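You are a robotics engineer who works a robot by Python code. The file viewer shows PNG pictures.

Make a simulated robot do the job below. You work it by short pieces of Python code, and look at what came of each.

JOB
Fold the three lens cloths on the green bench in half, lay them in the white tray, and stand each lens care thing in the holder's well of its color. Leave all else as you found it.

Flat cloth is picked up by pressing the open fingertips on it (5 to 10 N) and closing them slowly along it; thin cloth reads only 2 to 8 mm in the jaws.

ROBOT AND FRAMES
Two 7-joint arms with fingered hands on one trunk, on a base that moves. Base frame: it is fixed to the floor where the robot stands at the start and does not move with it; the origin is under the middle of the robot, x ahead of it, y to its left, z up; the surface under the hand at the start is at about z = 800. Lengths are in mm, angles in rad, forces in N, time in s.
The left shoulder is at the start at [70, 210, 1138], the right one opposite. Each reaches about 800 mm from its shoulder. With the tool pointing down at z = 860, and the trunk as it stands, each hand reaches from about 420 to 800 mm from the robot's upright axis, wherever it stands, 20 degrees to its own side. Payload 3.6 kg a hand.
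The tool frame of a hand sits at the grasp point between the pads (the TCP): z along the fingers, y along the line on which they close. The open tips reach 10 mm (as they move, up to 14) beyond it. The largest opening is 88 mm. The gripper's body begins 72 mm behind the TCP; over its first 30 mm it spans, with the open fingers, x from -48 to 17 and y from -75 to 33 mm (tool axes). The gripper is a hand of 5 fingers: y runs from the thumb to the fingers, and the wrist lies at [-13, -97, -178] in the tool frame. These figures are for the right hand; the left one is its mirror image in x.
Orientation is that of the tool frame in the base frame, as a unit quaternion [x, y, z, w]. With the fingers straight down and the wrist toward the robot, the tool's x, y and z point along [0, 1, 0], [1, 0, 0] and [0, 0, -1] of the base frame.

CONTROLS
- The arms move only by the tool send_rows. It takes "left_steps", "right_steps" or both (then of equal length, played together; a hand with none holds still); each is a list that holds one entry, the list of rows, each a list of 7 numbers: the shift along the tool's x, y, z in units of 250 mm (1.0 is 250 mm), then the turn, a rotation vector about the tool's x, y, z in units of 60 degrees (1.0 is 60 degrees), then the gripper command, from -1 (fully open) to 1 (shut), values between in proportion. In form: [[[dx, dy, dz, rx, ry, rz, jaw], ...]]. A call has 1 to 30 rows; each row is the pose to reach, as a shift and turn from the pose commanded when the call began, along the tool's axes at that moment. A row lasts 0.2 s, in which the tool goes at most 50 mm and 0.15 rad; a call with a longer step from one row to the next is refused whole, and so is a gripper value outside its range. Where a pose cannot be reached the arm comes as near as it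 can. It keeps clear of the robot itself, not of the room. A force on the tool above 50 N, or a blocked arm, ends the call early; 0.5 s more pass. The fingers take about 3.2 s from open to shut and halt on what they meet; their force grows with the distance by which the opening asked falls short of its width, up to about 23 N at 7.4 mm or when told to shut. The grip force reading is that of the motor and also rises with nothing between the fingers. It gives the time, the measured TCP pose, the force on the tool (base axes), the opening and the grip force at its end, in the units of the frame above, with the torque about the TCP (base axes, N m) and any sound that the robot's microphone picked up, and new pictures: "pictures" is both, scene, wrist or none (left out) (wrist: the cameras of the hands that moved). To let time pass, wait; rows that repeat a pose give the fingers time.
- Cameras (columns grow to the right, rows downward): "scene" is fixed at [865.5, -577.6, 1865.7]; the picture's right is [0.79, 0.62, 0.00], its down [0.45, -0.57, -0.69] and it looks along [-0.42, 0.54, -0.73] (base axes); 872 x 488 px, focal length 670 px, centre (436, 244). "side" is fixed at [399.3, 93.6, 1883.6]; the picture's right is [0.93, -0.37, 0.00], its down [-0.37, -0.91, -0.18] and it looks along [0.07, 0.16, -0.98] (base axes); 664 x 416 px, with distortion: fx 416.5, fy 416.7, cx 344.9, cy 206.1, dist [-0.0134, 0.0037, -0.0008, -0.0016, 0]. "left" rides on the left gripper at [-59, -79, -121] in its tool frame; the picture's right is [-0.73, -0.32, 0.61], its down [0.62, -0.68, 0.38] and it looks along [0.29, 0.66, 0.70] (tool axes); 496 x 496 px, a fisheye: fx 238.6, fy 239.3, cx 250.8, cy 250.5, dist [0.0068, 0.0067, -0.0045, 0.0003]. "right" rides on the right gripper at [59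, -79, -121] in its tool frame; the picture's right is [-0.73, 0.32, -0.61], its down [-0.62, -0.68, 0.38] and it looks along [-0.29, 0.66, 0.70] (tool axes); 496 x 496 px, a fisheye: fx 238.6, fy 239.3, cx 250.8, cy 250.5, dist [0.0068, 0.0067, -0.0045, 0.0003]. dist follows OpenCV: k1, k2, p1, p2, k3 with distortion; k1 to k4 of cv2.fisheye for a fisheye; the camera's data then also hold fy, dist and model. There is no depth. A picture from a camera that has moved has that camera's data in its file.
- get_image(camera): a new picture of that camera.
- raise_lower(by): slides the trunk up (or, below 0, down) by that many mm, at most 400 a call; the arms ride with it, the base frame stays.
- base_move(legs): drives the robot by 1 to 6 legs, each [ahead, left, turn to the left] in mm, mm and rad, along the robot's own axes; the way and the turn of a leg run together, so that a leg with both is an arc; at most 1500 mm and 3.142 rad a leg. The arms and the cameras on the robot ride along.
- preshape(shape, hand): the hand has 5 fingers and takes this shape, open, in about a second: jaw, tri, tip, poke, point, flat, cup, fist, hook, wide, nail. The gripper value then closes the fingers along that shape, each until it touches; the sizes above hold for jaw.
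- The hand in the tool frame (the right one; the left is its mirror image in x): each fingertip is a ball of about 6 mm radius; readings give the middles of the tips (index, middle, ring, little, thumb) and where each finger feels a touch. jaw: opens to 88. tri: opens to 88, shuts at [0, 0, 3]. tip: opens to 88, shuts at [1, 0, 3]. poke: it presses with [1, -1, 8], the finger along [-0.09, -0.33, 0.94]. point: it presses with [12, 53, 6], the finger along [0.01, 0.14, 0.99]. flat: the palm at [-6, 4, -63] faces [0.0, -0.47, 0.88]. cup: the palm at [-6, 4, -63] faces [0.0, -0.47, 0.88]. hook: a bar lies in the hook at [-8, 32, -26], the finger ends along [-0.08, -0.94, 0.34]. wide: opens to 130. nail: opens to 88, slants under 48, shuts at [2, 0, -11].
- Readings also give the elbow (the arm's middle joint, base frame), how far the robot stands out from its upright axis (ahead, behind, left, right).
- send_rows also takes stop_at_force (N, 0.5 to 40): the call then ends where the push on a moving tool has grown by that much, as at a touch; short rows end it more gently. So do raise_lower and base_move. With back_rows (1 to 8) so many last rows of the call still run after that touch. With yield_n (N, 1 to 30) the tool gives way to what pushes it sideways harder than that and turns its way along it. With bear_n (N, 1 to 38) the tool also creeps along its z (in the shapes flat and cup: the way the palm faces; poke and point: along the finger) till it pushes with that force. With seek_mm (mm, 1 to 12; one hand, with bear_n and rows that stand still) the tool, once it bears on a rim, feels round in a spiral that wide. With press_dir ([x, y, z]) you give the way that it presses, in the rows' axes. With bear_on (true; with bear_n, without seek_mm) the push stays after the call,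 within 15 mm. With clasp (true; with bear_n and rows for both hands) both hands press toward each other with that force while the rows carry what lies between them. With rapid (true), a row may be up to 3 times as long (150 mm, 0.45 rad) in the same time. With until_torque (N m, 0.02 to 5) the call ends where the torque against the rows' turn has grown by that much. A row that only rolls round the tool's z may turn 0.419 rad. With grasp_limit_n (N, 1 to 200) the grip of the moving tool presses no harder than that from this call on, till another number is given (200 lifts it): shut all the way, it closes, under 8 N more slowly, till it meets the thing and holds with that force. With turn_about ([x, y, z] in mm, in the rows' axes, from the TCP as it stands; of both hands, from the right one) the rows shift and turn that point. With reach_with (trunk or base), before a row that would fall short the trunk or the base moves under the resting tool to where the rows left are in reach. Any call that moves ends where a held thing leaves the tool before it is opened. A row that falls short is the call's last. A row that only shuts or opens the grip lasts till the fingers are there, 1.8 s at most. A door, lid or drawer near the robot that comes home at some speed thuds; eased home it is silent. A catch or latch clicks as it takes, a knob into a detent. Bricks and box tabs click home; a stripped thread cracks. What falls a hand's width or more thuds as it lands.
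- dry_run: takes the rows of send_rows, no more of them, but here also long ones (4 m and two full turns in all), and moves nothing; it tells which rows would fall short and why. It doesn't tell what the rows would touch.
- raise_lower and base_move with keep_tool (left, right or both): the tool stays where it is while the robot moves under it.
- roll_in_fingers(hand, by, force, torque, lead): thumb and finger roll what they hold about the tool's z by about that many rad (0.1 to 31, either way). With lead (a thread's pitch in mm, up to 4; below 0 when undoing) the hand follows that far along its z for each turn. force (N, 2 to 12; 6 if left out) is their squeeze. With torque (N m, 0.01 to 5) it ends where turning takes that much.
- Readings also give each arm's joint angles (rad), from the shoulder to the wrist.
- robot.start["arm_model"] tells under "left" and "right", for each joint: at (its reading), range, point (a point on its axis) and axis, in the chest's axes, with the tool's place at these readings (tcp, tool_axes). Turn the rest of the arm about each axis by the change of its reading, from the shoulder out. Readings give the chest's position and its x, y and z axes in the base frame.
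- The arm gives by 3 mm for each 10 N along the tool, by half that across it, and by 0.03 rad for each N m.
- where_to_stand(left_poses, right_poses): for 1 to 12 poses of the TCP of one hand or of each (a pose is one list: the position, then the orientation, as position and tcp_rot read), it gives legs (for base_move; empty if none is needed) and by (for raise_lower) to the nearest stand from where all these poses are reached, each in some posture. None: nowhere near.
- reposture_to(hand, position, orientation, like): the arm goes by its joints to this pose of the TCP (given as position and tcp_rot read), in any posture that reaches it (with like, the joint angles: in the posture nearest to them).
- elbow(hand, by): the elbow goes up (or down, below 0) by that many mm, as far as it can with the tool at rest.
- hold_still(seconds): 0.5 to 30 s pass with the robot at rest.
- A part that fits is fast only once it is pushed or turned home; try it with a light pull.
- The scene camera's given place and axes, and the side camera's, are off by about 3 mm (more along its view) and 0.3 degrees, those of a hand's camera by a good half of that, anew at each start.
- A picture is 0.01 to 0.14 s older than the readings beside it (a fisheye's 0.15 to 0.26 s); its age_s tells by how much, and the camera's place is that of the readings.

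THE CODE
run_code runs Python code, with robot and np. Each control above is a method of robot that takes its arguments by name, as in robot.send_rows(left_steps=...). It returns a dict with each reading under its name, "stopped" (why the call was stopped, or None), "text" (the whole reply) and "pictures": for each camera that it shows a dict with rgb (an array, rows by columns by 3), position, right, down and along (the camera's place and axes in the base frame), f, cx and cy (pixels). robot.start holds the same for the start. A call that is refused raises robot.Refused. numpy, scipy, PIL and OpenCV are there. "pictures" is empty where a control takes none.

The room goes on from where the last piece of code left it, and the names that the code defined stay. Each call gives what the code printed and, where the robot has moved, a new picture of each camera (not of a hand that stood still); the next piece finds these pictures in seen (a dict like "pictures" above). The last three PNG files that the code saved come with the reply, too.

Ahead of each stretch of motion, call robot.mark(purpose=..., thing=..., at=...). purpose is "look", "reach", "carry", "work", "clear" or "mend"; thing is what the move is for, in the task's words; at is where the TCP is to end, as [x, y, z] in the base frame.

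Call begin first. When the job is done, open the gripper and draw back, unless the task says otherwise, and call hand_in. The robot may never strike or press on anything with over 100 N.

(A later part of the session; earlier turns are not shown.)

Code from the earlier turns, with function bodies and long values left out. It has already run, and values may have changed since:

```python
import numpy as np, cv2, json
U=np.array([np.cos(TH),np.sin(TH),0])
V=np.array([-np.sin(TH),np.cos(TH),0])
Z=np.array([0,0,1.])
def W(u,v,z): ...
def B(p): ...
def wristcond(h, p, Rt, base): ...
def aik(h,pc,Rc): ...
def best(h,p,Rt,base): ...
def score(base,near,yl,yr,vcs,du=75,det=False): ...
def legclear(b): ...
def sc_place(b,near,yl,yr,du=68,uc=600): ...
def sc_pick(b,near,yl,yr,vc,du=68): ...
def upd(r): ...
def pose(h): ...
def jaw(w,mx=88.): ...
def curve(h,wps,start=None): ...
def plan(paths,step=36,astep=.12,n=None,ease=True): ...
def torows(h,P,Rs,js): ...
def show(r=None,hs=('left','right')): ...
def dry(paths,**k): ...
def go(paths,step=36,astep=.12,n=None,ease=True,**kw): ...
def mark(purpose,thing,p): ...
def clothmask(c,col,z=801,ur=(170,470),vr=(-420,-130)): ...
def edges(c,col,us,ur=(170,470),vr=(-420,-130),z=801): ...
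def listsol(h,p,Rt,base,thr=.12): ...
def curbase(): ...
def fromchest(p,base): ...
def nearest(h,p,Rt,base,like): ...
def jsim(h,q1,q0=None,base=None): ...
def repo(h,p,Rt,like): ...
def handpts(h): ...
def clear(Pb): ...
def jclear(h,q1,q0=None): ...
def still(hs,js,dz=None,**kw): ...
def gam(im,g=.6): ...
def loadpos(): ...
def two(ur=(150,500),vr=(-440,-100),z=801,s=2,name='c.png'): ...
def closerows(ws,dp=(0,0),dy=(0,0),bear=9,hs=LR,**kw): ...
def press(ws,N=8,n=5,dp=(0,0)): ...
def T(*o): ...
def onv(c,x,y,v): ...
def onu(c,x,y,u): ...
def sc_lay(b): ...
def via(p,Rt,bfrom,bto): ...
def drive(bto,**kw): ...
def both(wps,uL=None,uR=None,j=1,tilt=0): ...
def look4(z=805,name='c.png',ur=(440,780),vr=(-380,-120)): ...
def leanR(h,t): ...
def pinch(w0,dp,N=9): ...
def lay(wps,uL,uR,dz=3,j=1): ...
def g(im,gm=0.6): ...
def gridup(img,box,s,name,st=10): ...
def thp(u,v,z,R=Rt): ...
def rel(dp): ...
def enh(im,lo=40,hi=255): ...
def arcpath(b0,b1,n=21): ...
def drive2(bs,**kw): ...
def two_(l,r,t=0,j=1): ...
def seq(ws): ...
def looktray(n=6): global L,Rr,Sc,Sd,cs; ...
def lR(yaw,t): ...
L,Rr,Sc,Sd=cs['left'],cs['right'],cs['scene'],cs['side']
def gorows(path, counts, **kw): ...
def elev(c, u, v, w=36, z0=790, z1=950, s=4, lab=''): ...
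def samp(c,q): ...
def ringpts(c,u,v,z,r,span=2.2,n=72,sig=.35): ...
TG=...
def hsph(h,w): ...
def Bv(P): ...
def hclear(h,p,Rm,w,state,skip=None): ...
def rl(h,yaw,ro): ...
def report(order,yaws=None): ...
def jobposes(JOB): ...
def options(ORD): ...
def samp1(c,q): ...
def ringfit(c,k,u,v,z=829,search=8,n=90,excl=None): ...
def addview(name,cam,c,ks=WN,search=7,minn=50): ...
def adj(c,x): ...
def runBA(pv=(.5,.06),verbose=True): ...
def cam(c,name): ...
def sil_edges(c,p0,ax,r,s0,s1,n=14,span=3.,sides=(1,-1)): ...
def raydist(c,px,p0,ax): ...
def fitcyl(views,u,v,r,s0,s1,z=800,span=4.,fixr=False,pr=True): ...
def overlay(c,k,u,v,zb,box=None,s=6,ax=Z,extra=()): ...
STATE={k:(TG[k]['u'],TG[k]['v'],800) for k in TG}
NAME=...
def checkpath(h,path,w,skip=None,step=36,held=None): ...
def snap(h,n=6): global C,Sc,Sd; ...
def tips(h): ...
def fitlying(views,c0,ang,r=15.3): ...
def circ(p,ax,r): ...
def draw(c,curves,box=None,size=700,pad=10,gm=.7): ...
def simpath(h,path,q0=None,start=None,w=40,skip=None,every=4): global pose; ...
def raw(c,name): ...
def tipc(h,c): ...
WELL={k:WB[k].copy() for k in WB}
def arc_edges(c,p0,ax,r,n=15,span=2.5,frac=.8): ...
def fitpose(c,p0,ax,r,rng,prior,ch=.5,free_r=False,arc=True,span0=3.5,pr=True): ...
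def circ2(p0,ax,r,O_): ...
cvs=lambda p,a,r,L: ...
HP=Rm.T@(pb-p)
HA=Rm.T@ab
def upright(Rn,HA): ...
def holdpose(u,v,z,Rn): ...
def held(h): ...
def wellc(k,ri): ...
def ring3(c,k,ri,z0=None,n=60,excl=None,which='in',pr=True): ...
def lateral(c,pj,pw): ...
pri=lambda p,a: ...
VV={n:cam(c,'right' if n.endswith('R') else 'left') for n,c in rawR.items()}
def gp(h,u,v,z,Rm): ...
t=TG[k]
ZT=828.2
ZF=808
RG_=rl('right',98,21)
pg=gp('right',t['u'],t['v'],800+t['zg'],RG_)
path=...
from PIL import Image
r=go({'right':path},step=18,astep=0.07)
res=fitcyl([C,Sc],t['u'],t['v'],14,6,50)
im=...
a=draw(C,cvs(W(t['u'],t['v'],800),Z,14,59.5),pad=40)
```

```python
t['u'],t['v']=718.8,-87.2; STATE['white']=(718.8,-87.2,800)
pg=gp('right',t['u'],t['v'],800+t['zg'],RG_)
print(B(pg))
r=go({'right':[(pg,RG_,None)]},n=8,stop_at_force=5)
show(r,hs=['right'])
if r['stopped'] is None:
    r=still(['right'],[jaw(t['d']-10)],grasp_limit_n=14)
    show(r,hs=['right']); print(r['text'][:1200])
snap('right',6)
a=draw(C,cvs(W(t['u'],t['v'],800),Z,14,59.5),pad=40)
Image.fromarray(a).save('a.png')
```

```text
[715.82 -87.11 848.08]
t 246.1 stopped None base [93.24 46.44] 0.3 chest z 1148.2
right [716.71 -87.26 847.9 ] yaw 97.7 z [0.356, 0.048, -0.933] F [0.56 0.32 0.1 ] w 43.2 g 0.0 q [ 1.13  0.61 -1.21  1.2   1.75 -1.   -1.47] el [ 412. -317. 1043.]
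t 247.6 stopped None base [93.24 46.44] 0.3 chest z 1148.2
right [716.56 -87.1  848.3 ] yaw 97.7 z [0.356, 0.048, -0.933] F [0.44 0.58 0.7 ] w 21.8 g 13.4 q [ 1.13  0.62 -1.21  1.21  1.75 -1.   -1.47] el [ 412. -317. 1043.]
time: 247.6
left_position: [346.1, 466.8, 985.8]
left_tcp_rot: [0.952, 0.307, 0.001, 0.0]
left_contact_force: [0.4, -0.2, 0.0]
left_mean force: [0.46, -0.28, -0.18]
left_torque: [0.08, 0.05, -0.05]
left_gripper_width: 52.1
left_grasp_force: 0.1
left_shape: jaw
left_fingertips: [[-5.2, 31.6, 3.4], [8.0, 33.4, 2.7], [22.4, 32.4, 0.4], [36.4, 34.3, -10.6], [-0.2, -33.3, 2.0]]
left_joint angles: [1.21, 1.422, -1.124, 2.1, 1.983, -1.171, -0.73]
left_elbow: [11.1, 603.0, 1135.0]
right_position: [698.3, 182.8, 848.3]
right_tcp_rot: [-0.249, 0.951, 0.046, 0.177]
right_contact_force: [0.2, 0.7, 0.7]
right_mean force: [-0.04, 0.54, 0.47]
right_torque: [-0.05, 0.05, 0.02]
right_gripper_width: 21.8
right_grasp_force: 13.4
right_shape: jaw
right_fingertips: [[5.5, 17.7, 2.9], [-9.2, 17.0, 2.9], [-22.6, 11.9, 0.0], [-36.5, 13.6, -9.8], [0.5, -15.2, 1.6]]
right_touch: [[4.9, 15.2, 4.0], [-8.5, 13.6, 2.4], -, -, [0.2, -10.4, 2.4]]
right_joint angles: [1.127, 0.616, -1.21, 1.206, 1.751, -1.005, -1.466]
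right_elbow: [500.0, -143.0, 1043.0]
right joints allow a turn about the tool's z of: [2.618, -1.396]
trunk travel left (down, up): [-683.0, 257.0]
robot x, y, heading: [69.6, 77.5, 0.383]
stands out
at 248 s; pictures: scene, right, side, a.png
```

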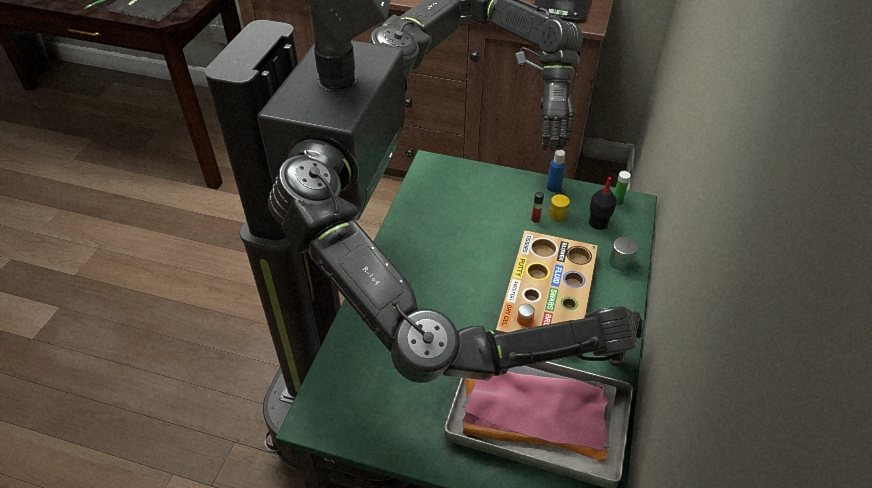

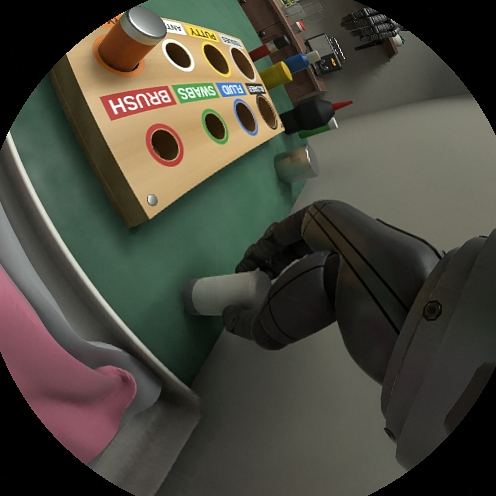

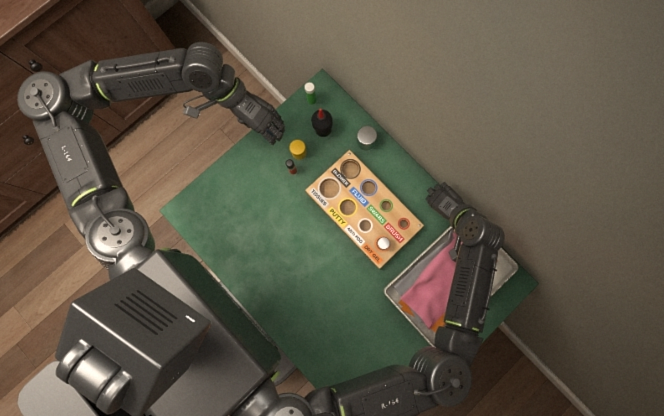

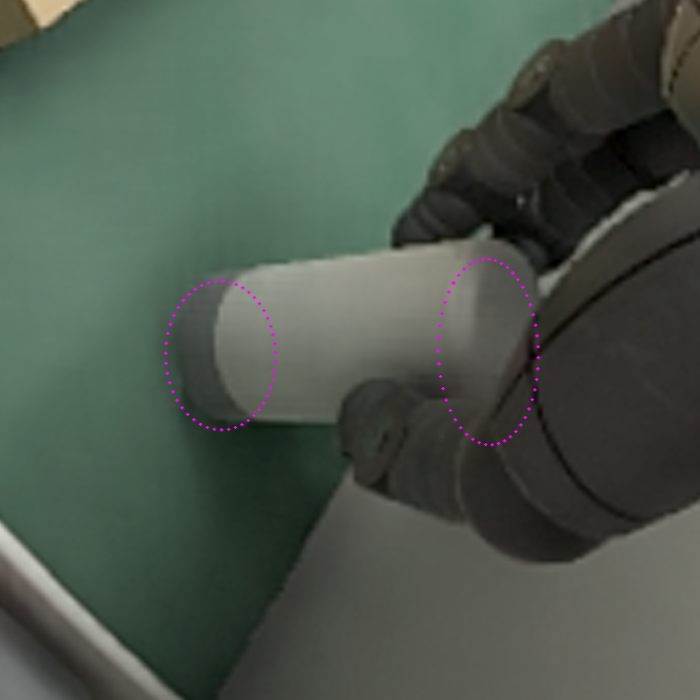

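```python
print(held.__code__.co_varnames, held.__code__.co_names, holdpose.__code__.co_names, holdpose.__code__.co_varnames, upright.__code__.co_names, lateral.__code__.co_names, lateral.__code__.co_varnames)
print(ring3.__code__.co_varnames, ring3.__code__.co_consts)
print('HP',HP,'HA',HA)
def tipsW(h):
    return np.array([W(*x) for x in tips(h)])
TP=tipsW('right')
def axdist(x,p,ax):
    d=x-p; return np.linalg.norm(d-(d@ax)*ax)
def mkprior(TP,idx,zb=None,sz=0.5,st=0.7,sa=0.15,a0=Z):
    def prior(p,ax):
        ds=np.array([axdist(TP[i],p,ax) for i in idx])
        out=list((ds-ds.mean())/st)
        if zb is not None: out.append((p[2]-zb)/sz)
        out+=list((ax-a0)/sa)
        return np.array(out)
    return prior
o=fitpose(C,W(t['u'],t['v'],800),Z,14,{1:(8,48),-1:(8,48)},mkprior(TP,[0,1,4],800.5))
print(o)
p,ax=o[0],o[1]
print([axdist(x,p,ax) for x in TP])
Image.fromarray(draw(C,cvs(p,ax,14,59.5)+cvs(p,ax,14,8),pad=40)).save('a.png')
```

```text
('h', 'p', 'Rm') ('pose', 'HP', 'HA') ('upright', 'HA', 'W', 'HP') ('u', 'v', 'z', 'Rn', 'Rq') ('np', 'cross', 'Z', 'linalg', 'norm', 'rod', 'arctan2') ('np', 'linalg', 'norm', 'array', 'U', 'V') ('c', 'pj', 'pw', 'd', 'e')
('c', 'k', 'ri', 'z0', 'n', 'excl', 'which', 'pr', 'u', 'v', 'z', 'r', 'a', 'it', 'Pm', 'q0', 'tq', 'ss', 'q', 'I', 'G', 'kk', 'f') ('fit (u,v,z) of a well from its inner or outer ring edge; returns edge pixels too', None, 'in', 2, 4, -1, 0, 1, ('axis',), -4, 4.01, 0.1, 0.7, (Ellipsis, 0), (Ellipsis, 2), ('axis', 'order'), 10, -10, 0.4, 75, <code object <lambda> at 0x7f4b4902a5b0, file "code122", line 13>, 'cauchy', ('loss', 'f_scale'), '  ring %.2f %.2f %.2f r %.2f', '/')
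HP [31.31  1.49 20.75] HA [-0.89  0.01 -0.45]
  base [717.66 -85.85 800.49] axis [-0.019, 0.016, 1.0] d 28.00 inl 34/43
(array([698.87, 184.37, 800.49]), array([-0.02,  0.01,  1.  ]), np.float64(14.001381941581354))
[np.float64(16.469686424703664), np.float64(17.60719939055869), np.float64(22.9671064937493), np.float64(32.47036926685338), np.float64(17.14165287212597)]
at 248 s; pictures: a.png
```

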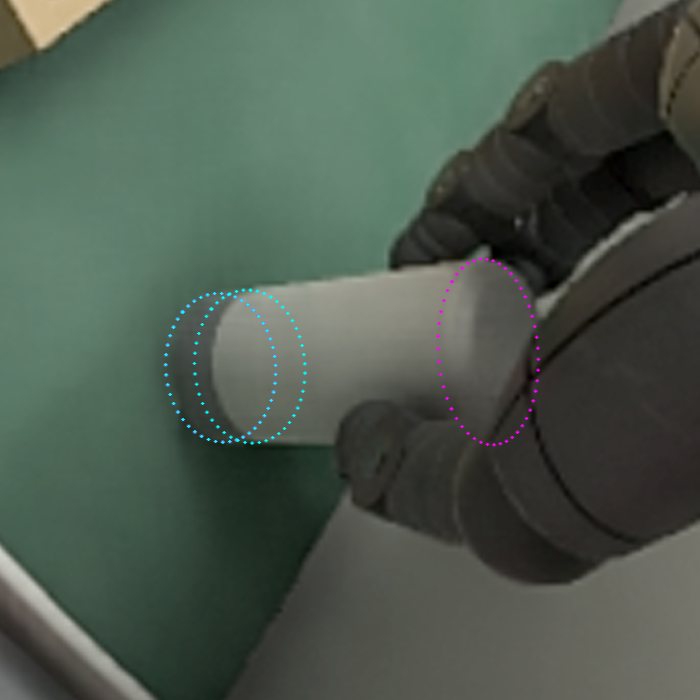

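```python
def setheld(h,p,ax):
    global HP,HA
    pt,Rm=pose(h)
    HP=Rm.T@(p-pt); HA=Rm.T@ax
    print('HP',HP,'HA',HA)
setheld('right',p,ax)
print(held('right'))
for yaw in [80,90,100,110]:
    Rn=rl('right',yaw,21)
    o1=holdpose(*WELL['white'],ZF,Rn)
    pp,Rq=o1
    print(yaw,B(pp),[hclear('right',pp,Rq,w,STATE,'white') for w in (22,44)], best('right',pp,Rq,curbase()))
Rn=rl('right',98,21)
pa,Rq=holdpose(*WELL['white'],ZT+14,Rn)
p0,R0=pose('right')
path=[(p0+30*Z-4*U,R0,None),(p0+55*Z-45*U+20*V,Rq,None),(pa+16*Z+40*U-16*V,Rq,None),(pa,Rq,None)]
print(simpath('right',path,w=22,skip='white',every=2))
print(dry({'right':path})['text'])
```

```text
HP [16.01  1.12 45.07] HA [-0.34  0.02 -0.94]
(array([698.87, 184.37, 800.49]), array([-0.02,  0.01,  1.  ]))
80 [536.5    1.52 855.8 ] [(np.float64(15.865151906018355), 'holder'), (np.float64(11.213245986340773), 'orange')] (np.float64(0.3650229341891422), array([ 1.67,  0.72, -2.13,  2.15,  0.69, -0.55,  0.43]), array([ 315.94, -392.51,    9.09]))
90 [536.84   1.41 855.8 ] [(np.float64(15.865151906018355), 'holder'), (np.float64(9.016893207281012), 'orange')] (np.float64(0.4192371939190056), array([ 1.69,  0.73, -2.14,  2.09,  0.98, -0.41,  0.02]), array([ 313.24, -395.94,   12.34]))
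100 [537.19   1.36 855.8 ] [(np.float64(15.865151906018355), 'holder'), (np.float64(8.44792497045308), 'orange')] (np.float64(0.48484051037189024), array([ 1.61,  0.76, -2.03,  2.03,  1.43, -0.43, -0.59]), array([ 307.73, -403.35,   -4.62]))
110 [537.54   1.38 855.8 ] [(np.float64(15.865151906018355), 'holder'), (np.float64(9.825674659078565), 'orange')] (np.float64(0.5595162741866528), array([ 1.52,  0.78, -1.91,  1.95,  1.75, -0.55, -1.06]), array([ 305.05, -405.37,  -22.7 ]))
0 [716. -87. 862.] [ 1.13  0.61 -1.17  1.21  1.72 -1.04 -1.44] m 0.37 dq 0.04 el [ 413. -316. 1044.] 15 wall
2 [711. -87. 882.] [ 1.15  0.64 -1.16  1.27  1.72 -1.07 -1.39] m 0.35 dq 0.03 el [ 412. -323. 1052.] 20 wall
4 [693. -79. 896.] [ 1.14  0.68 -1.14  1.38  1.69 -1.08 -1.3 ] m 0.34 dq 0.06 el [ 406. -332. 1053.] 37 wall
6 [671. -67. 903.] [ 1.11  0.71 -1.12  1.51  1.65 -1.08 -1.21] m 0.34 dq 0.06 el [ 398. -341. 1049.] 59 wall
8 [651. -56. 904.] [ 1.08  0.73 -1.1   1.61  1.6  -1.07 -1.12] m 0.34 dq 0.05 el [ 391. -346. 1044.] 64 holder
10 [631. -44. 905.] [ 1.04  0.74 -1.08  1.71  1.54 -1.07 -1.03] m 0.35 dq 0.05 el [ 385. -350. 1038.] 65 holder
12 [610. -32. 906.] [ 1.01  0.75 -1.06  1.81  1.48 -1.07 -0.94] m 0.35 dq 0.05 el [ 380. -352. 1032.] 66 holder
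14 [589. -20. 906.] [ 0.98  0.76 -1.05  1.9   1.41 -1.07 -0.86] m 0.34 dq 0.04 el [ 376. -353. 1026.] 56 orange
16 [568. -11. 905.] [ 0.95  0.76 -1.05  1.98  1.36 -1.08 -0.78] m 0.34 dq 0.04 el [ 371. -354. 1020.] 48 orange
18 [547.  -2. 896.] [ 0.9   0.76 -1.05  2.05  1.28 -1.07 -0.72] m 0.34 dq 0.04 el [ 365. -355. 1011.] 38 orange
19 [537.   1. 890.] [ 0.87  0.76 -1.05  2.08  1.25 -1.07 -0.69] m 0.35 dq 0.04 el [ 361. -355. 1005.] 35 orange
min clear 14.8 ('wall', array([716., -87., 862.])) min margin 0.34
[ 0.87  0.76 -1.05  2.08  1.25 -1.07 -0.69]
rows 9 every row is in reach
right fingertips at the last pose, as now bent (base frame): [[486.0, 212.0, 885.0], [498.0, 218.0, 890.0], [512.0, 220.0, 898.0], [518.0, 226.0, 912.0], [507.0, 186.0, 888.0]]
every row is in reach
right fingertips at the last pose, as now bent (base frame): [[486.0, 212.0, 885.0], [498.0, 218.0, 890.0], [512.0, 220.0, 898.0], [518.0, 226.0, 912.0], [507.0, 186.0, 888.0]]
at 248 s; pictures: scene, side
```

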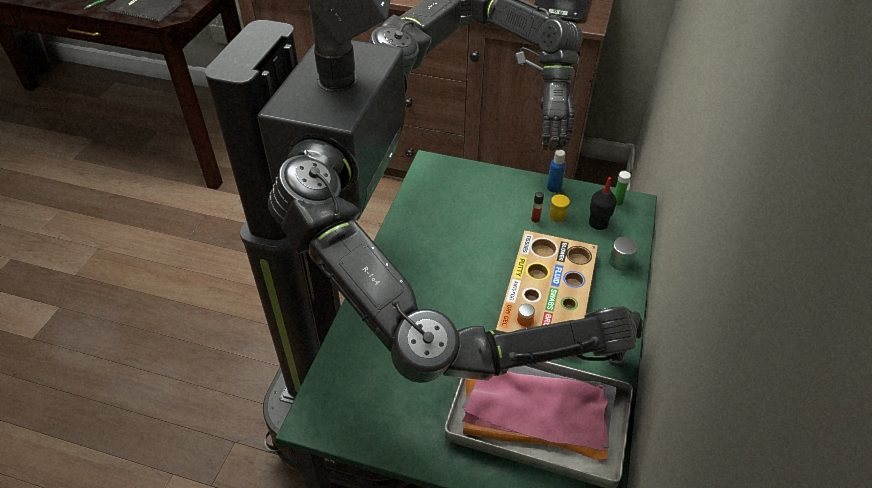

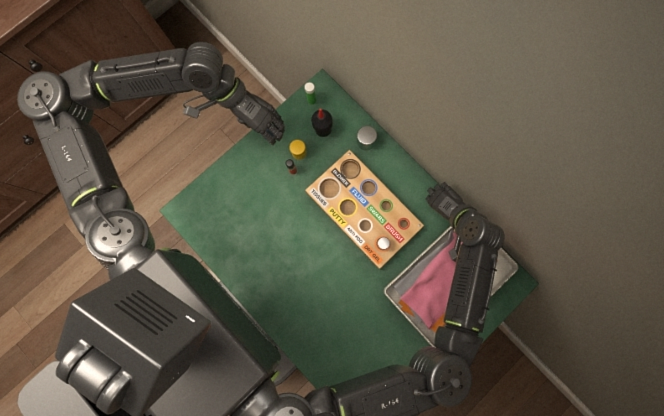

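```python
pf,_=holdpose(*WELL['white'],ZF,Rn)
mark('carry',NAME['white'],pf)
r=go({'right':path},step=22,astep=0.07)
show(r,hs=['right'])
snap('right',6)
def heldprior(p0,a0,sp=1.0,sa=0.05):
    def prior(p,ax):
        return np.r_[(p-p0)/sp,(ax-a0)/sa]
    return prior
ph,ah=held('right')
print('pred',B(ph),ah)
p,ax,_=fitpose(C,ph,ah,14,{1:(8,48),-1:(8,48)},heldprior(ph,ah,1.5,0.05))
print(WELL['white'])
o=ring3(C,'white',14.8)
Image.fromarray(draw(C,cvs(p,ax,14,59.5)+wellc('white',14.8),pad=40)).save('a.png')
```

```text
t 250.6 stopped None base [93.24 46.44] 0.3 chest z 1147.6
right [536.34   1.03 890.3 ] yaw 98.0 z [0.339, 0.06, -0.939] F [ 0.52 -0.31 -0.9 ] w 21.8 g 11.5 q [ 1.12  0.83 -1.34  2.1   1.31 -0.89 -0.62] el [ 375. -370. 1054.]
pred [536.55   2.85 842.49] [-0.  0.  1.]
  base [537.57   2.41 841.69] axis [-0.003, 0.006, 1.0] d 27.97 inl 22/43
[537.29   3.38]
  ring 537.31 2.56 827.80 r 14.86 29 / 30
at 251 s; pictures: scene, right, side, a.png
```

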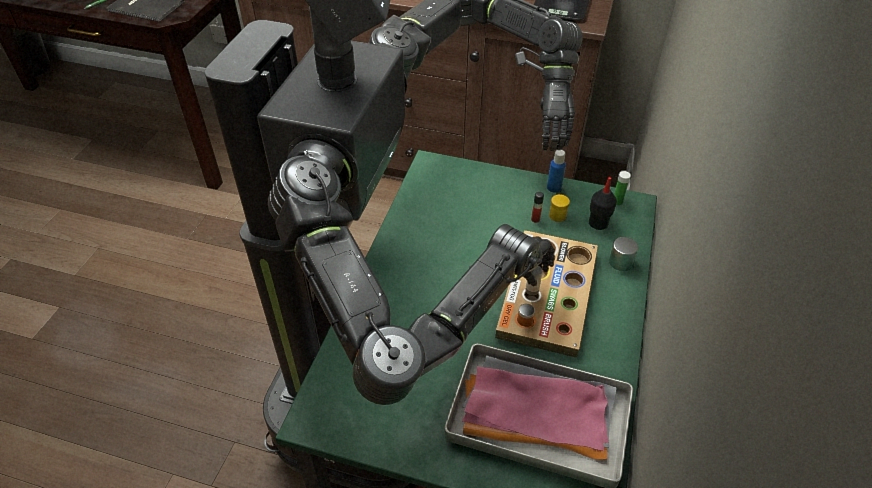

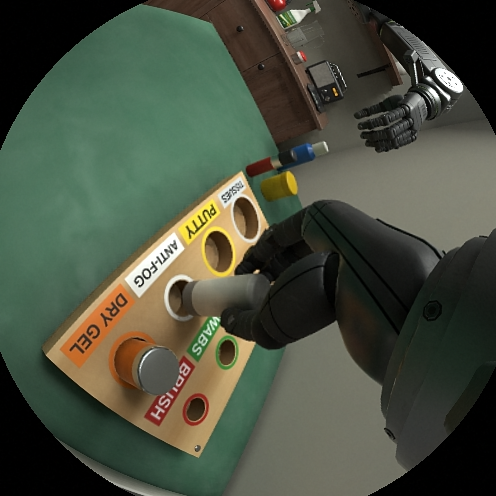

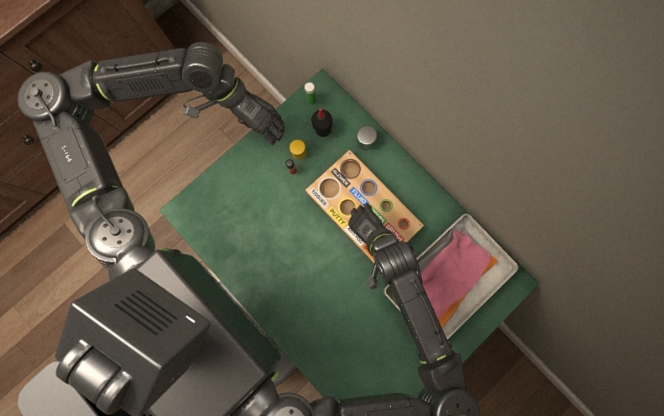

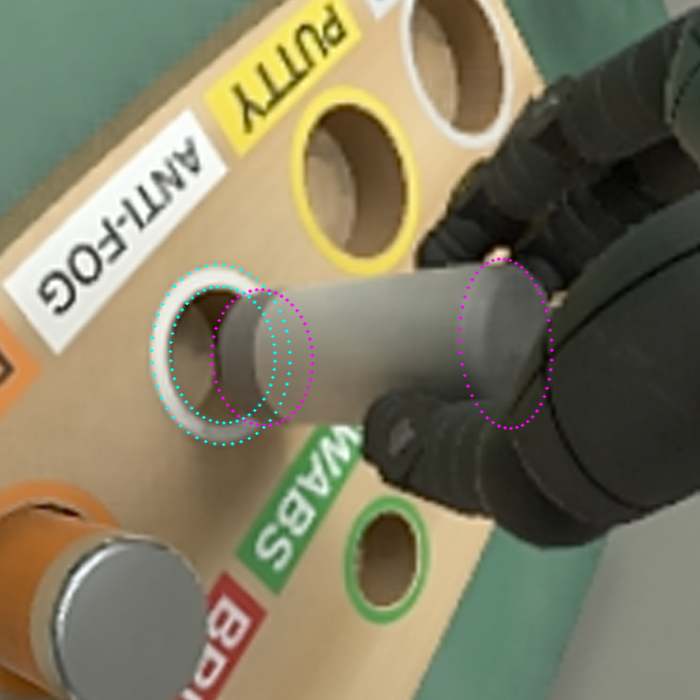

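```python
p0,R0=pose('right')
d=(537.31-537.57)*U+(2.56-2.41)*V-(841.7-ZF+0.5)*Z
r=go({'right':[(p0+d,R0,None)]},n=10,ease=False,stop_at_force=4)
show(r,hs=['right'])
snap('right',4)
ph,ah=held('right'); print('pred base',B(ph))
Image.fromarray(draw(C,cvs(ph,ah,14,59.5)+wellc('white',14.8),pad=40)).save('a.png')
```

```text
t 253.1 stopped None base [93.24 46.44] 0.3 chest z 1147.6
right [536.64   0.7  856.4 ] yaw 98.0 z [0.339, 0.06, -0.939] F [0.26 0.11 0.1 ] w 22.1 g 12.4 q [ 1.05  0.82 -1.37  2.05  1.25 -0.83 -0.65] el [ 370. -367. 1039.]
pred base [536.85   2.51 808.59]
at 253 s; pictures: scene, right, side, a.png
```

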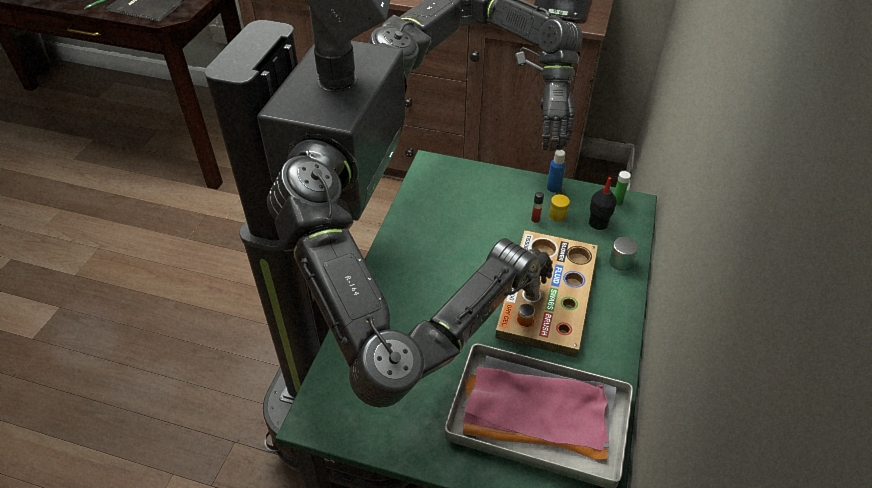

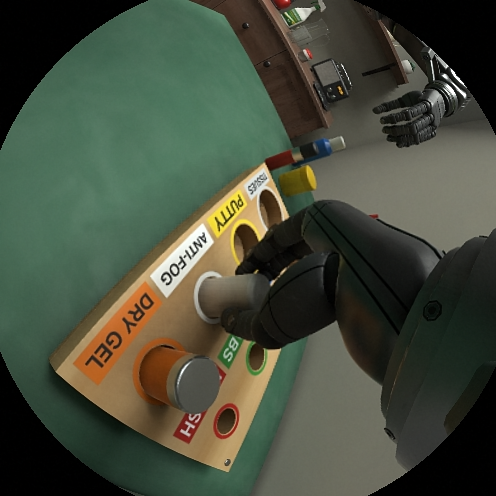

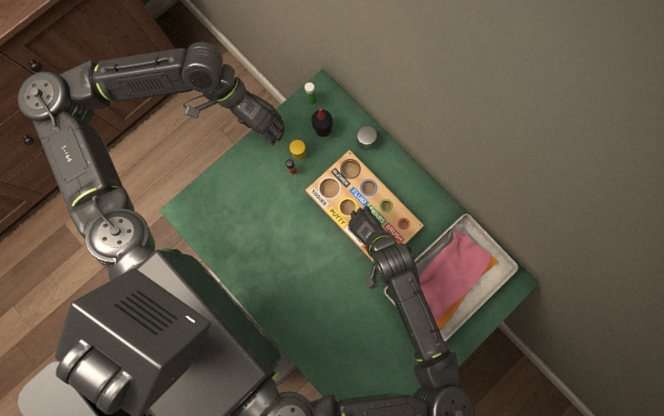

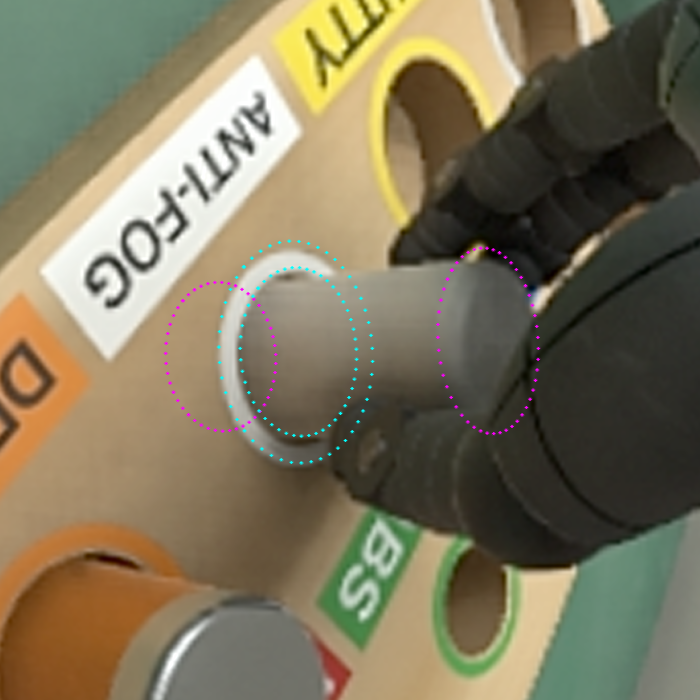

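```python
STATE['white']=(*WELL['white'],ZF)
k='silver'; t=TG[k]
for yaw in [60,70,80,90,100]:
  for ro in [5,12,20]:
    R_=rl('right',yaw,ro); pg=gp('right',t['u'],t['v'],800+t['zg'],R_)
    pw=gp('right',*WELL[k],ZF+t['zg'],R_)
    b1=best('right',pg,R_,curbase()); b2=best('right',pw,R_,curbase())
    print(yaw,ro,'pick',hclear('right',pg,R_,68,STATE,k),None if b1 is None else round(b1[0],2),'place',hclear('right',pw,R_,62,STATE,k),None if b2 is None else round(b2[0],2))
```

```text
60 5 pick (np.float64(3.957530446686633), 'wall') 0.41 place (np.float64(10.689909800766372), 'holder') 0.62
60 12 pick (np.float64(8.121008301319193), 'wall') 0.42 place (np.float64(9.84461816427563), 'holder') 0.56
60 20 pick (np.float64(13.030948550273592), 'wall') 0.42 place (np.float64(8.905858996720326), 'holder') 0.45
70 5 pick (np.float64(9.111209841622099), 'wall') 0.37 place (np.float64(10.689909800766372), 'holder') 0.69
70 12 pick (np.float64(13.583494822504804), 'wall') 0.43 place (np.float64(9.84461816427563), 'holder') 0.62
70 20 pick (np.float64(17.434600264223036), 'wall') 0.45 place (np.float64(8.905858996720326), 'holder') 0.55
80 5 pick (np.float64(15.624342014017088), 'wall') 0.29 place (np.float64(10.689909800766372), 'holder') 0.71
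80 12 pick (np.float64(19.461492783902145), 'wall') 0.4 place (np.float64(9.84461816427563), 'holder') 0.67
80 20 pick (np.float64(23.03217721187616), 'wall') 0.46 place (np.float64(8.905858996720326), 'holder') 0.6
90 5 pick (np.float64(18.045546899476108), 'wall') 0.16 place (np.float64(10.689909800766372), 'holder') 0.73
90 12 pick (np.float64(26.02783185937801), 'wall') 0.33 place (np.float64(9.84461816427563), 'holder') 0.72
90 20 pick (np.float64(29.65359985018881), 'wall') 0.45 place (np.float64(8.905858996720326), 'holder') 0.63
100 5 pick (np.float64(1.2153159753211185), 'wall') -1 place (np.float64(10.689909800766372), 'holder') 0.71
100 12 pick (np.float64(22.93559040329444), 'wall') 0.22 place (np.float64(9.84461816427563), 'holder') 0.74
100 20 pick (np.float64(30.10585899672037), 'bench') 0.38 place (np.float64(8.905858996720326), 'holder') 0.68
at 253 s; pictures: none, as the robot has not moved
```

```python
RG_=rl('right',85,14); pg=gp('right',t['u'],t['v'],800+t['zg'],RG_)
p0,R0=pose('right')
pathA=[(p0+38*Z,R0,jaw(40))]
path=[(p0+56*Z+25*U+25*V,rl('right',96,20),jaw(50)),(pg+62*Z-40*U-40*V,rl('right',88,15),jaw(68)),(pg+38*Z,RG_,jaw(68))]
print(simpath('right',pathA+path,w=60,skip=None,every=2))
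print(dry({'right':pathA+path})['text'])
```

```text
0 [537.   1. 867.] [ 1.12  0.83 -1.41  2.06  1.28 -0.82 -0.63] m 0.45 dq 0.07 el [ 375. -368. 1052.] 6 orange
2 [537.   1. 886.] [ 1.16  0.84 -1.41  2.08  1.32 -0.85 -0.62] m 0.43 dq 0.02 el [ 378. -370. 1062.] 18 white
4 [539.   3. 901.] [ 1.2   0.83 -1.4   2.09  1.33 -0.87 -0.59] m 0.43 dq 0.02 el [ 383. -367. 1069.] 30 white
6 [557.  21. 912.] [ 1.24  0.75 -1.39  2.02  1.33 -0.91 -0.55] m 0.50 dq 0.04 el [ 401. -348. 1073.] 39 white
8 [573.  37. 912.] [ 1.25  0.67 -1.39  1.94  1.33 -0.92 -0.53] m 0.49 dq 0.04 el [ 414. -330. 1071.] 43 white
10 [589.  54. 912.] [ 1.25  0.6  -1.38  1.85  1.33 -0.94 -0.52] m 0.48 dq 0.05 el [ 425. -310. 1069.] 53 white
12 [605.  71. 910.] [ 1.26  0.52 -1.37  1.75  1.33 -0.95 -0.52] m 0.47 dq 0.05 el [ 436. -288. 1067.] 68 white
14 [621.  89. 909.] [ 1.26  0.44 -1.36  1.65  1.33 -0.96 -0.53] m 0.46 dq 0.05 el [ 444. -266. 1065.] 69 holder
16 [637. 106. 907.] [ 1.26  0.36 -1.35  1.53  1.34 -0.97 -0.54] m 0.45 dq 0.06 el [ 452. -243. 1063.] 60 silver
18 [653. 123. 904.] [ 1.26  0.28 -1.34  1.41  1.34 -0.97 -0.56] m 0.44 dq 0.06 el [ 457. -218. 1062.] 49 silver
20 [668. 139. 900.] [ 1.26  0.2  -1.33  1.29  1.35 -0.97 -0.6 ] m 0.44 dq 0.06 el [ 460. -194. 1061.] 41 silver
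22 [683. 154. 891.] [ 1.25  0.12 -1.31  1.15  1.35 -0.96 -0.65] m 0.45 dq 0.07 el [ 461. -168. 1059.] 30 silver
24 [698. 169. 879.] [ 1.25  0.02 -1.3   0.98  1.36 -0.94 -0.72] m 0.42 dq 0.09 el [ 460. -139. 1058.] 22 silver
min clear 5.9 ('orange', array([537.,   1., 867.])) min margin 0.42
[ 1.25  0.02 -1.3   0.98  1.36 -0.94 -0.72]
rows 14 every row is in reach
right fingertips at the last pose, as now bent (base frame): [[577.0, 431.0, 875.0], [590.0, 434.0, 878.0], [604.0, 433.0, 884.0], [613.0, 437.0, 897.0], [591.0, 399.0, 877.0]]
every row is in reach
right fingertips at the last pose, as now bent (base frame): [[577.0, 431.0, 875.0], [590.0, 434.0, 878.0], [604.0, 433.0, 884.0], [613.0, 437.0, 897.0], [591.0, 399.0, 877.0]]
at 253 s; pictures: scene, side
```

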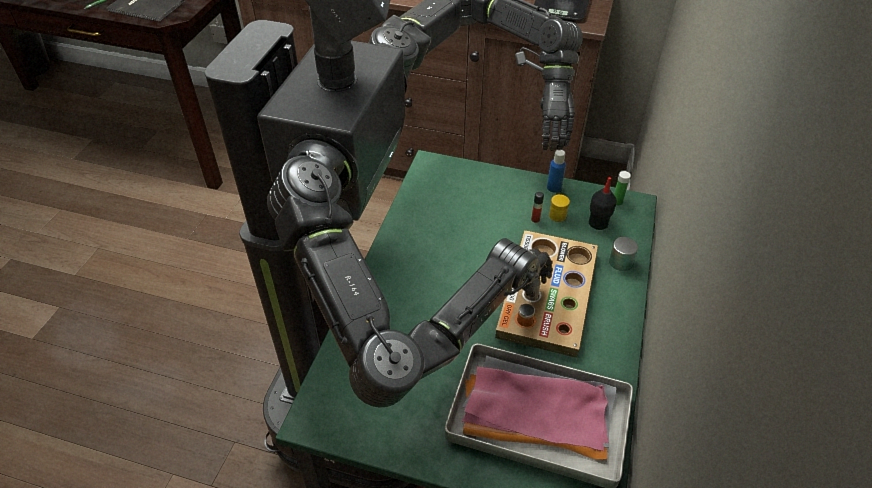

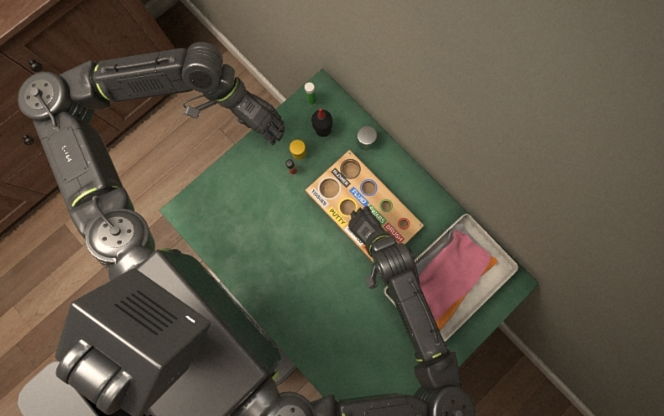

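```python
mark('clear',NAME['white'],p0+38*Z)
r=still(['right'],[jaw(40)]); show(r,hs=['right'])
r=go({'right':pathA},n=4); show(r,hs=['right'])
mark('reach',NAME[k],pg)
r=go({'right':path},step=22,astep=0.07); show(r,hs=['right'])
snap('right',6)
print(fitcyl([C],t['u'],t['v'],24.4,6,40,fixr=True))
Image.fromarray(draw(C,cvs(W(t['u'],t['v'],800),Z,24.4,51),pad=40)).save('a.png')
```

```text
t 254.5 stopped None base [93.24 46.44] 0.3 chest z 1147.5
right [536.64   1.24 856.3 ] yaw 98.0 z [0.339, 0.06, -0.939] F [-0.02 -0.32  0.3 ] w 38.3 g 0.0 q [ 1.05  0.82 -1.37  2.05  1.25 -0.83 -0.65] el [ 371. -367. 1039.]
t 255.8 stopped None base [93.24 46.44] 0.3 chest z 1147.5
right [536.27   0.31 894.4 ] yaw 98.0 z [0.339, 0.06, -0.939] F [ 0.37 -0.15 -0.2 ] w 38.3 g 0.0 q [ 1.12  0.83 -1.32  2.1   1.31 -0.9  -0.62] el [ 375. -370. 1055.]
t 259.2 stopped None base [93.24 46.44] 0.3 chest z 1146.9
right [698.1  169.73 878.4 ] yaw 85.3 z [0.242, -0.022, -0.97] F [0.85 0.52 0.2 ] w 67.0 g 0.2 q [ 1.26  0.03 -1.32  1.    1.37 -0.93 -0.7 ] el [ 460. -144. 1060.]
  u 699.66 v 166.59 d 48.80 inl 26 / 26
(np.float64(699.6578374074937), np.float64(166.58967952907776), np.float64(24.3999191857725))
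at 259 s; pictures: scene, right, side, a.png
```

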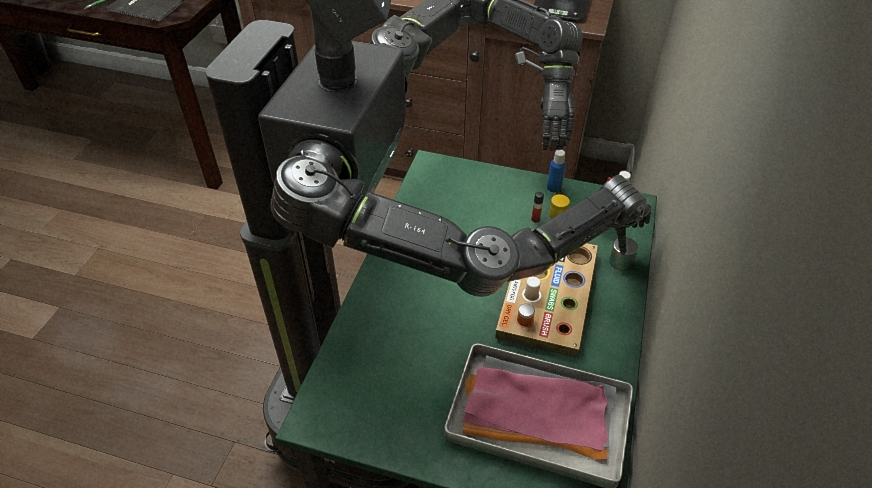

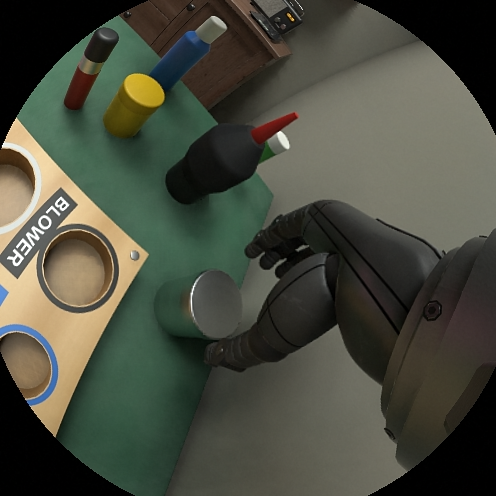

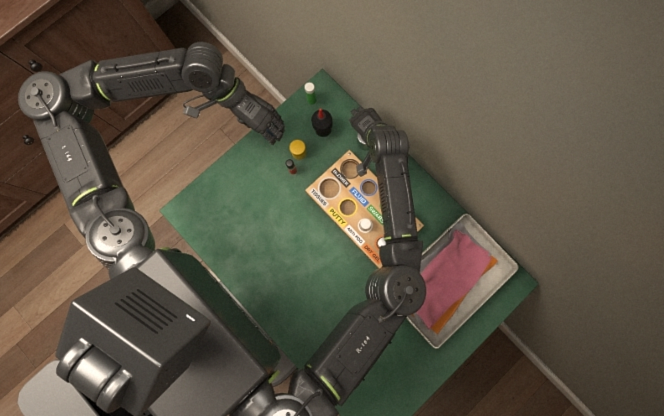

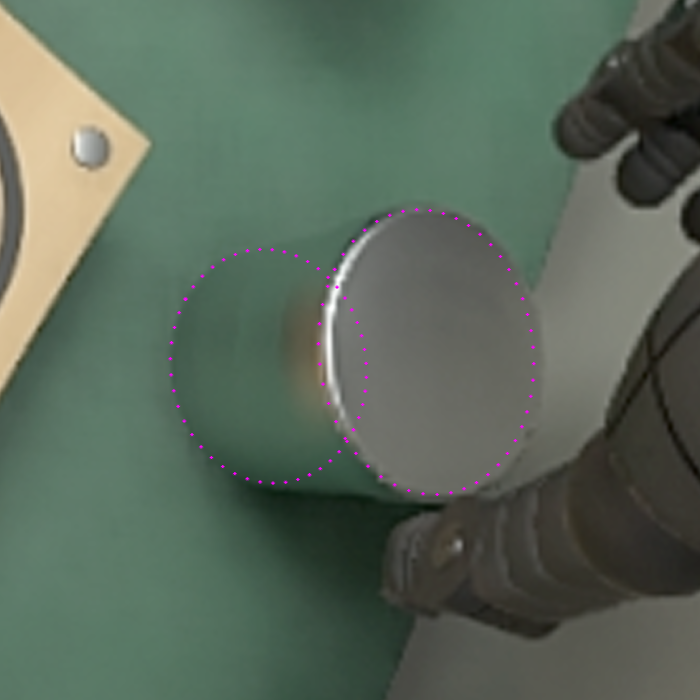

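```python
VV['S1R']=dict(C)
t['u'],t['v']=700.4,167.4; STATE[k]=(t['u'],t['v'],800)
pg=gp('right',t['u'],t['v'],800+t['zg'],RG_)
r=go({'right':[(pg,RG_,None)]},n=8,stop_at_force=5)
show(r,hs=['right'])
if r['stopped'] is None:
    r=still(['right'],[jaw(t['d']-10)],grasp_limit_n=14)
    show(r,hs=['right']); print(r['right_touch'],r['right_fingertips'])
snap('right',6)
Image.fromarray(draw(C,cvs(W(t['u'],t['v'],800),Z,24.6,51.5),pad=40)).save('a.png')
```

```text
t 261.3 stopped None base [93.24 46.44] 0.3 chest z 1146.9
right [698.07 168.56 841.9 ] yaw 84.9 z [0.237, -0.018, -0.971] F [ 0.44  0.58 -0.3 ] w 67.0 g 0.2 q [ 1.2   0.02 -1.32  0.94  1.36 -0.88 -0.76] el [ 454. -138. 1042.]
t 262.7 stopped None base [93.24 46.44] 0.3 chest z 1146.9
right [697.51 168.78 841.9 ] yaw 84.9 z [0.237, -0.018, -0.971] F [1.39 0.52 0.4 ] w 42.6 g 11.0 q [ 1.2   0.02 -1.32  0.95  1.36 -0.88 -0.75] el [ 454. -138. 1042.]
[[3.5, 24.9, 3.8], [-9.5, 24.9, 1.9], [-19.6, 19.2, -0.2], None, [-1.3, -24.0, 1.8]] [[4.7, 28.1, 2.8], [-10.6, 29.2, 2.9], [-24.5, 23.5, -0.1], [-35.6, 24.1, -9.4], [0.4, -27.9, 1.7]]
at 263 s; pictures: scene, right, side, a.png
```

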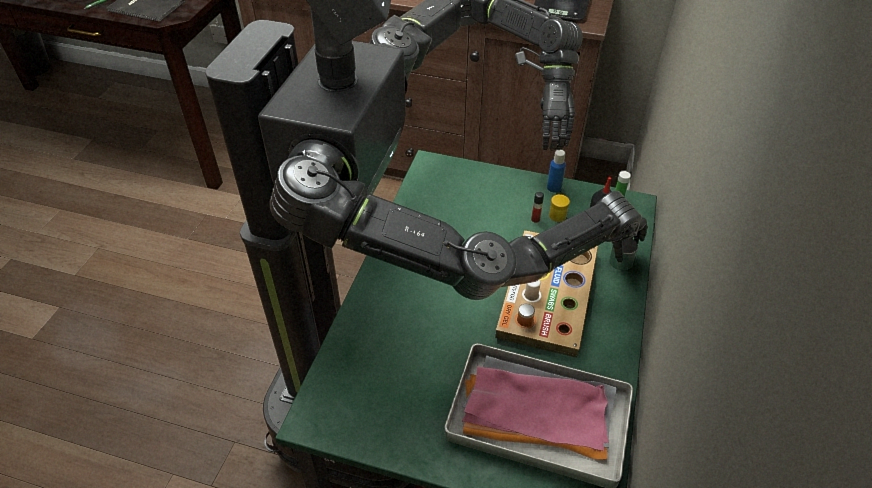

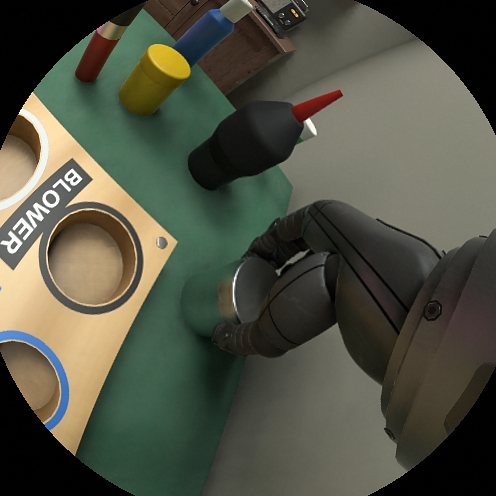

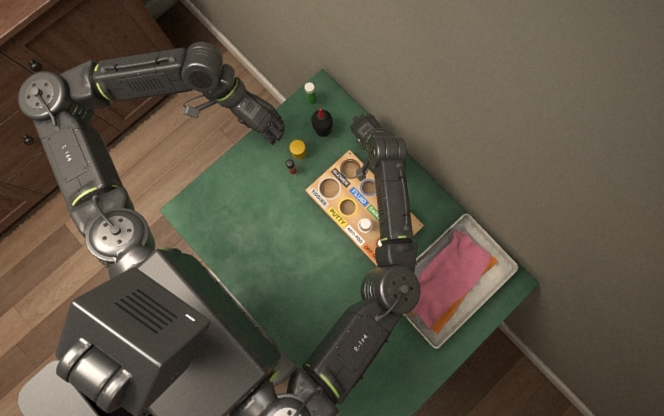

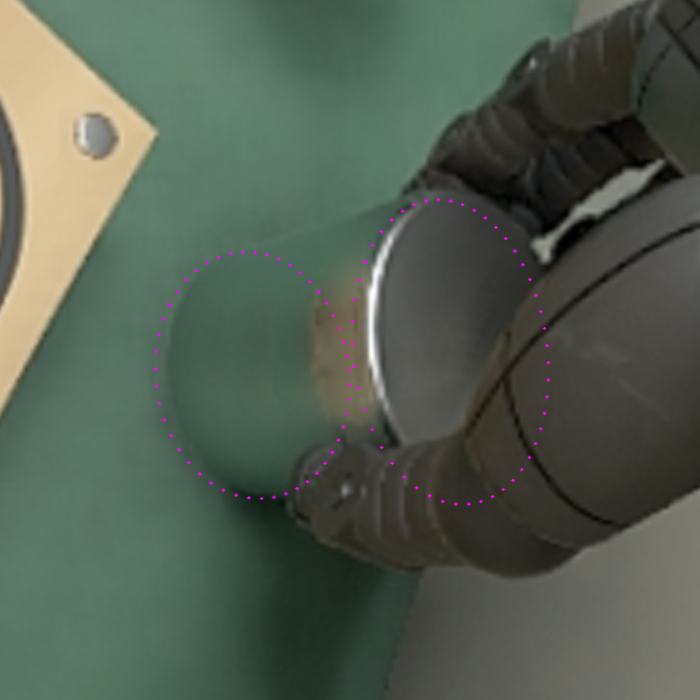

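```python
VV['S2R']=dict(C)
TP=tipsW('right')
p,ax,rr=fitpose(C,W(t['u']+1.5,t['v']+0.5,800.5),Z,24.6,{1:(4,36),-1:(2,14)},mkprior(TP,[0,1,2,4],800.5,sa=0.03,st=0.8))
print([round(axdist(x,p,ax),1) for x in TP])
a=draw(C,cvs(p,ax,24.6,51.5),pad=20)
Image.fromarray(a).save('a.png')
setheld('right',p,ax)
Rn=rl('right',88,14)
pa,Rq=holdpose(*WELL[k],ZT+14,Rn)
p0,R0=pose('right')
path=[(p0+30*Z-3*U,R0,None),(p0+54*Z-45*U-8*V,Rq,None),(pa+12*Z+40*U+7*V,Rq,None),(pa,Rq,None)]
print(simpath('right',path,w=44,skip=k,every=2))
print(dry({'right':path})['text'])
```

```text
base [701.16 168.09 800.57] axis [-0.02, 0.044, 0.999] d 49.20 inl 25/43
[np.float64(27.7), np.float64(29.0), np.float64(30.4), np.float64(37.2), np.float64(29.3)]
HP [ 6.22 -0.52 41.02] HA [-0.21  0.05 -0.98]
0 [697. 169. 855.] [ 1.21  0.02 -1.31  0.96  1.35 -0.91 -0.74] m 0.42 dq 0.03 el [ 457. -137. 1046.] 26 wall
2 [693. 169. 876.] [ 1.24  0.04 -1.3   1.02  1.36 -0.94 -0.7 ] m 0.44 dq 0.03 el [ 460. -145. 1054.] 30 wall
4 [673. 165. 890.] [ 1.25  0.11 -1.31  1.16  1.37 -0.95 -0.64] m 0.46 dq 0.08 el [ 461. -166. 1056.] 49 black
6 [649. 160. 896.] [ 1.24  0.19 -1.33  1.32  1.36 -0.95 -0.56] m 0.46 dq 0.07 el [ 459. -188. 1054.] 50 black
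8 [627. 155. 896.] [ 1.22  0.24 -1.34  1.45  1.31 -0.95 -0.47] m 0.46 dq 0.07 el [ 456. -205. 1050.] 57 holder
10 [603. 149. 896.] [ 1.21  0.29 -1.35  1.57  1.25 -0.96 -0.38] m 0.45 dq 0.06 el [ 452. -220. 1046.] 57 holder
12 [580. 144. 896.] [ 1.2   0.33 -1.36  1.69  1.2  -0.97 -0.29] m 0.44 dq 0.06 el [ 448. -233. 1043.] 57 holder
14 [557. 140. 892.] [ 1.18  0.37 -1.37  1.79  1.14 -0.98 -0.21] m 0.44 dq 0.05 el [ 443. -243. 1038.] 53 holder
16 [535. 136. 884.] [ 1.15  0.4  -1.39  1.88  1.07 -0.98 -0.14] m 0.43 dq 0.04 el [ 437. -251. 1030.] 45 holder
min clear 25.5 ('wall', array([697., 169., 855.])) min margin 0.42
[ 1.15  0.4  -1.39  1.88  1.07 -0.98 -0.14]
rows 8 every row is in reach
right fingertips at the last pose, as now bent (base frame): [[434.0, 348.0, 881.0], [447.0, 354.0, 884.0], [462.0, 352.0, 890.0], [471.0, 356.0, 902.0], [457.0, 297.0, 880.0]]
every row is in reach
right fingertips at the last pose, as now bent (base frame): [[434.0, 348.0, 881.0], [447.0, 354.0, 884.0], [462.0, 352.0, 890.0], [471.0, 356.0, 902.0], [457.0, 297.0, 880.0]]
at 263 s; pictures: scene, side, a.png
```

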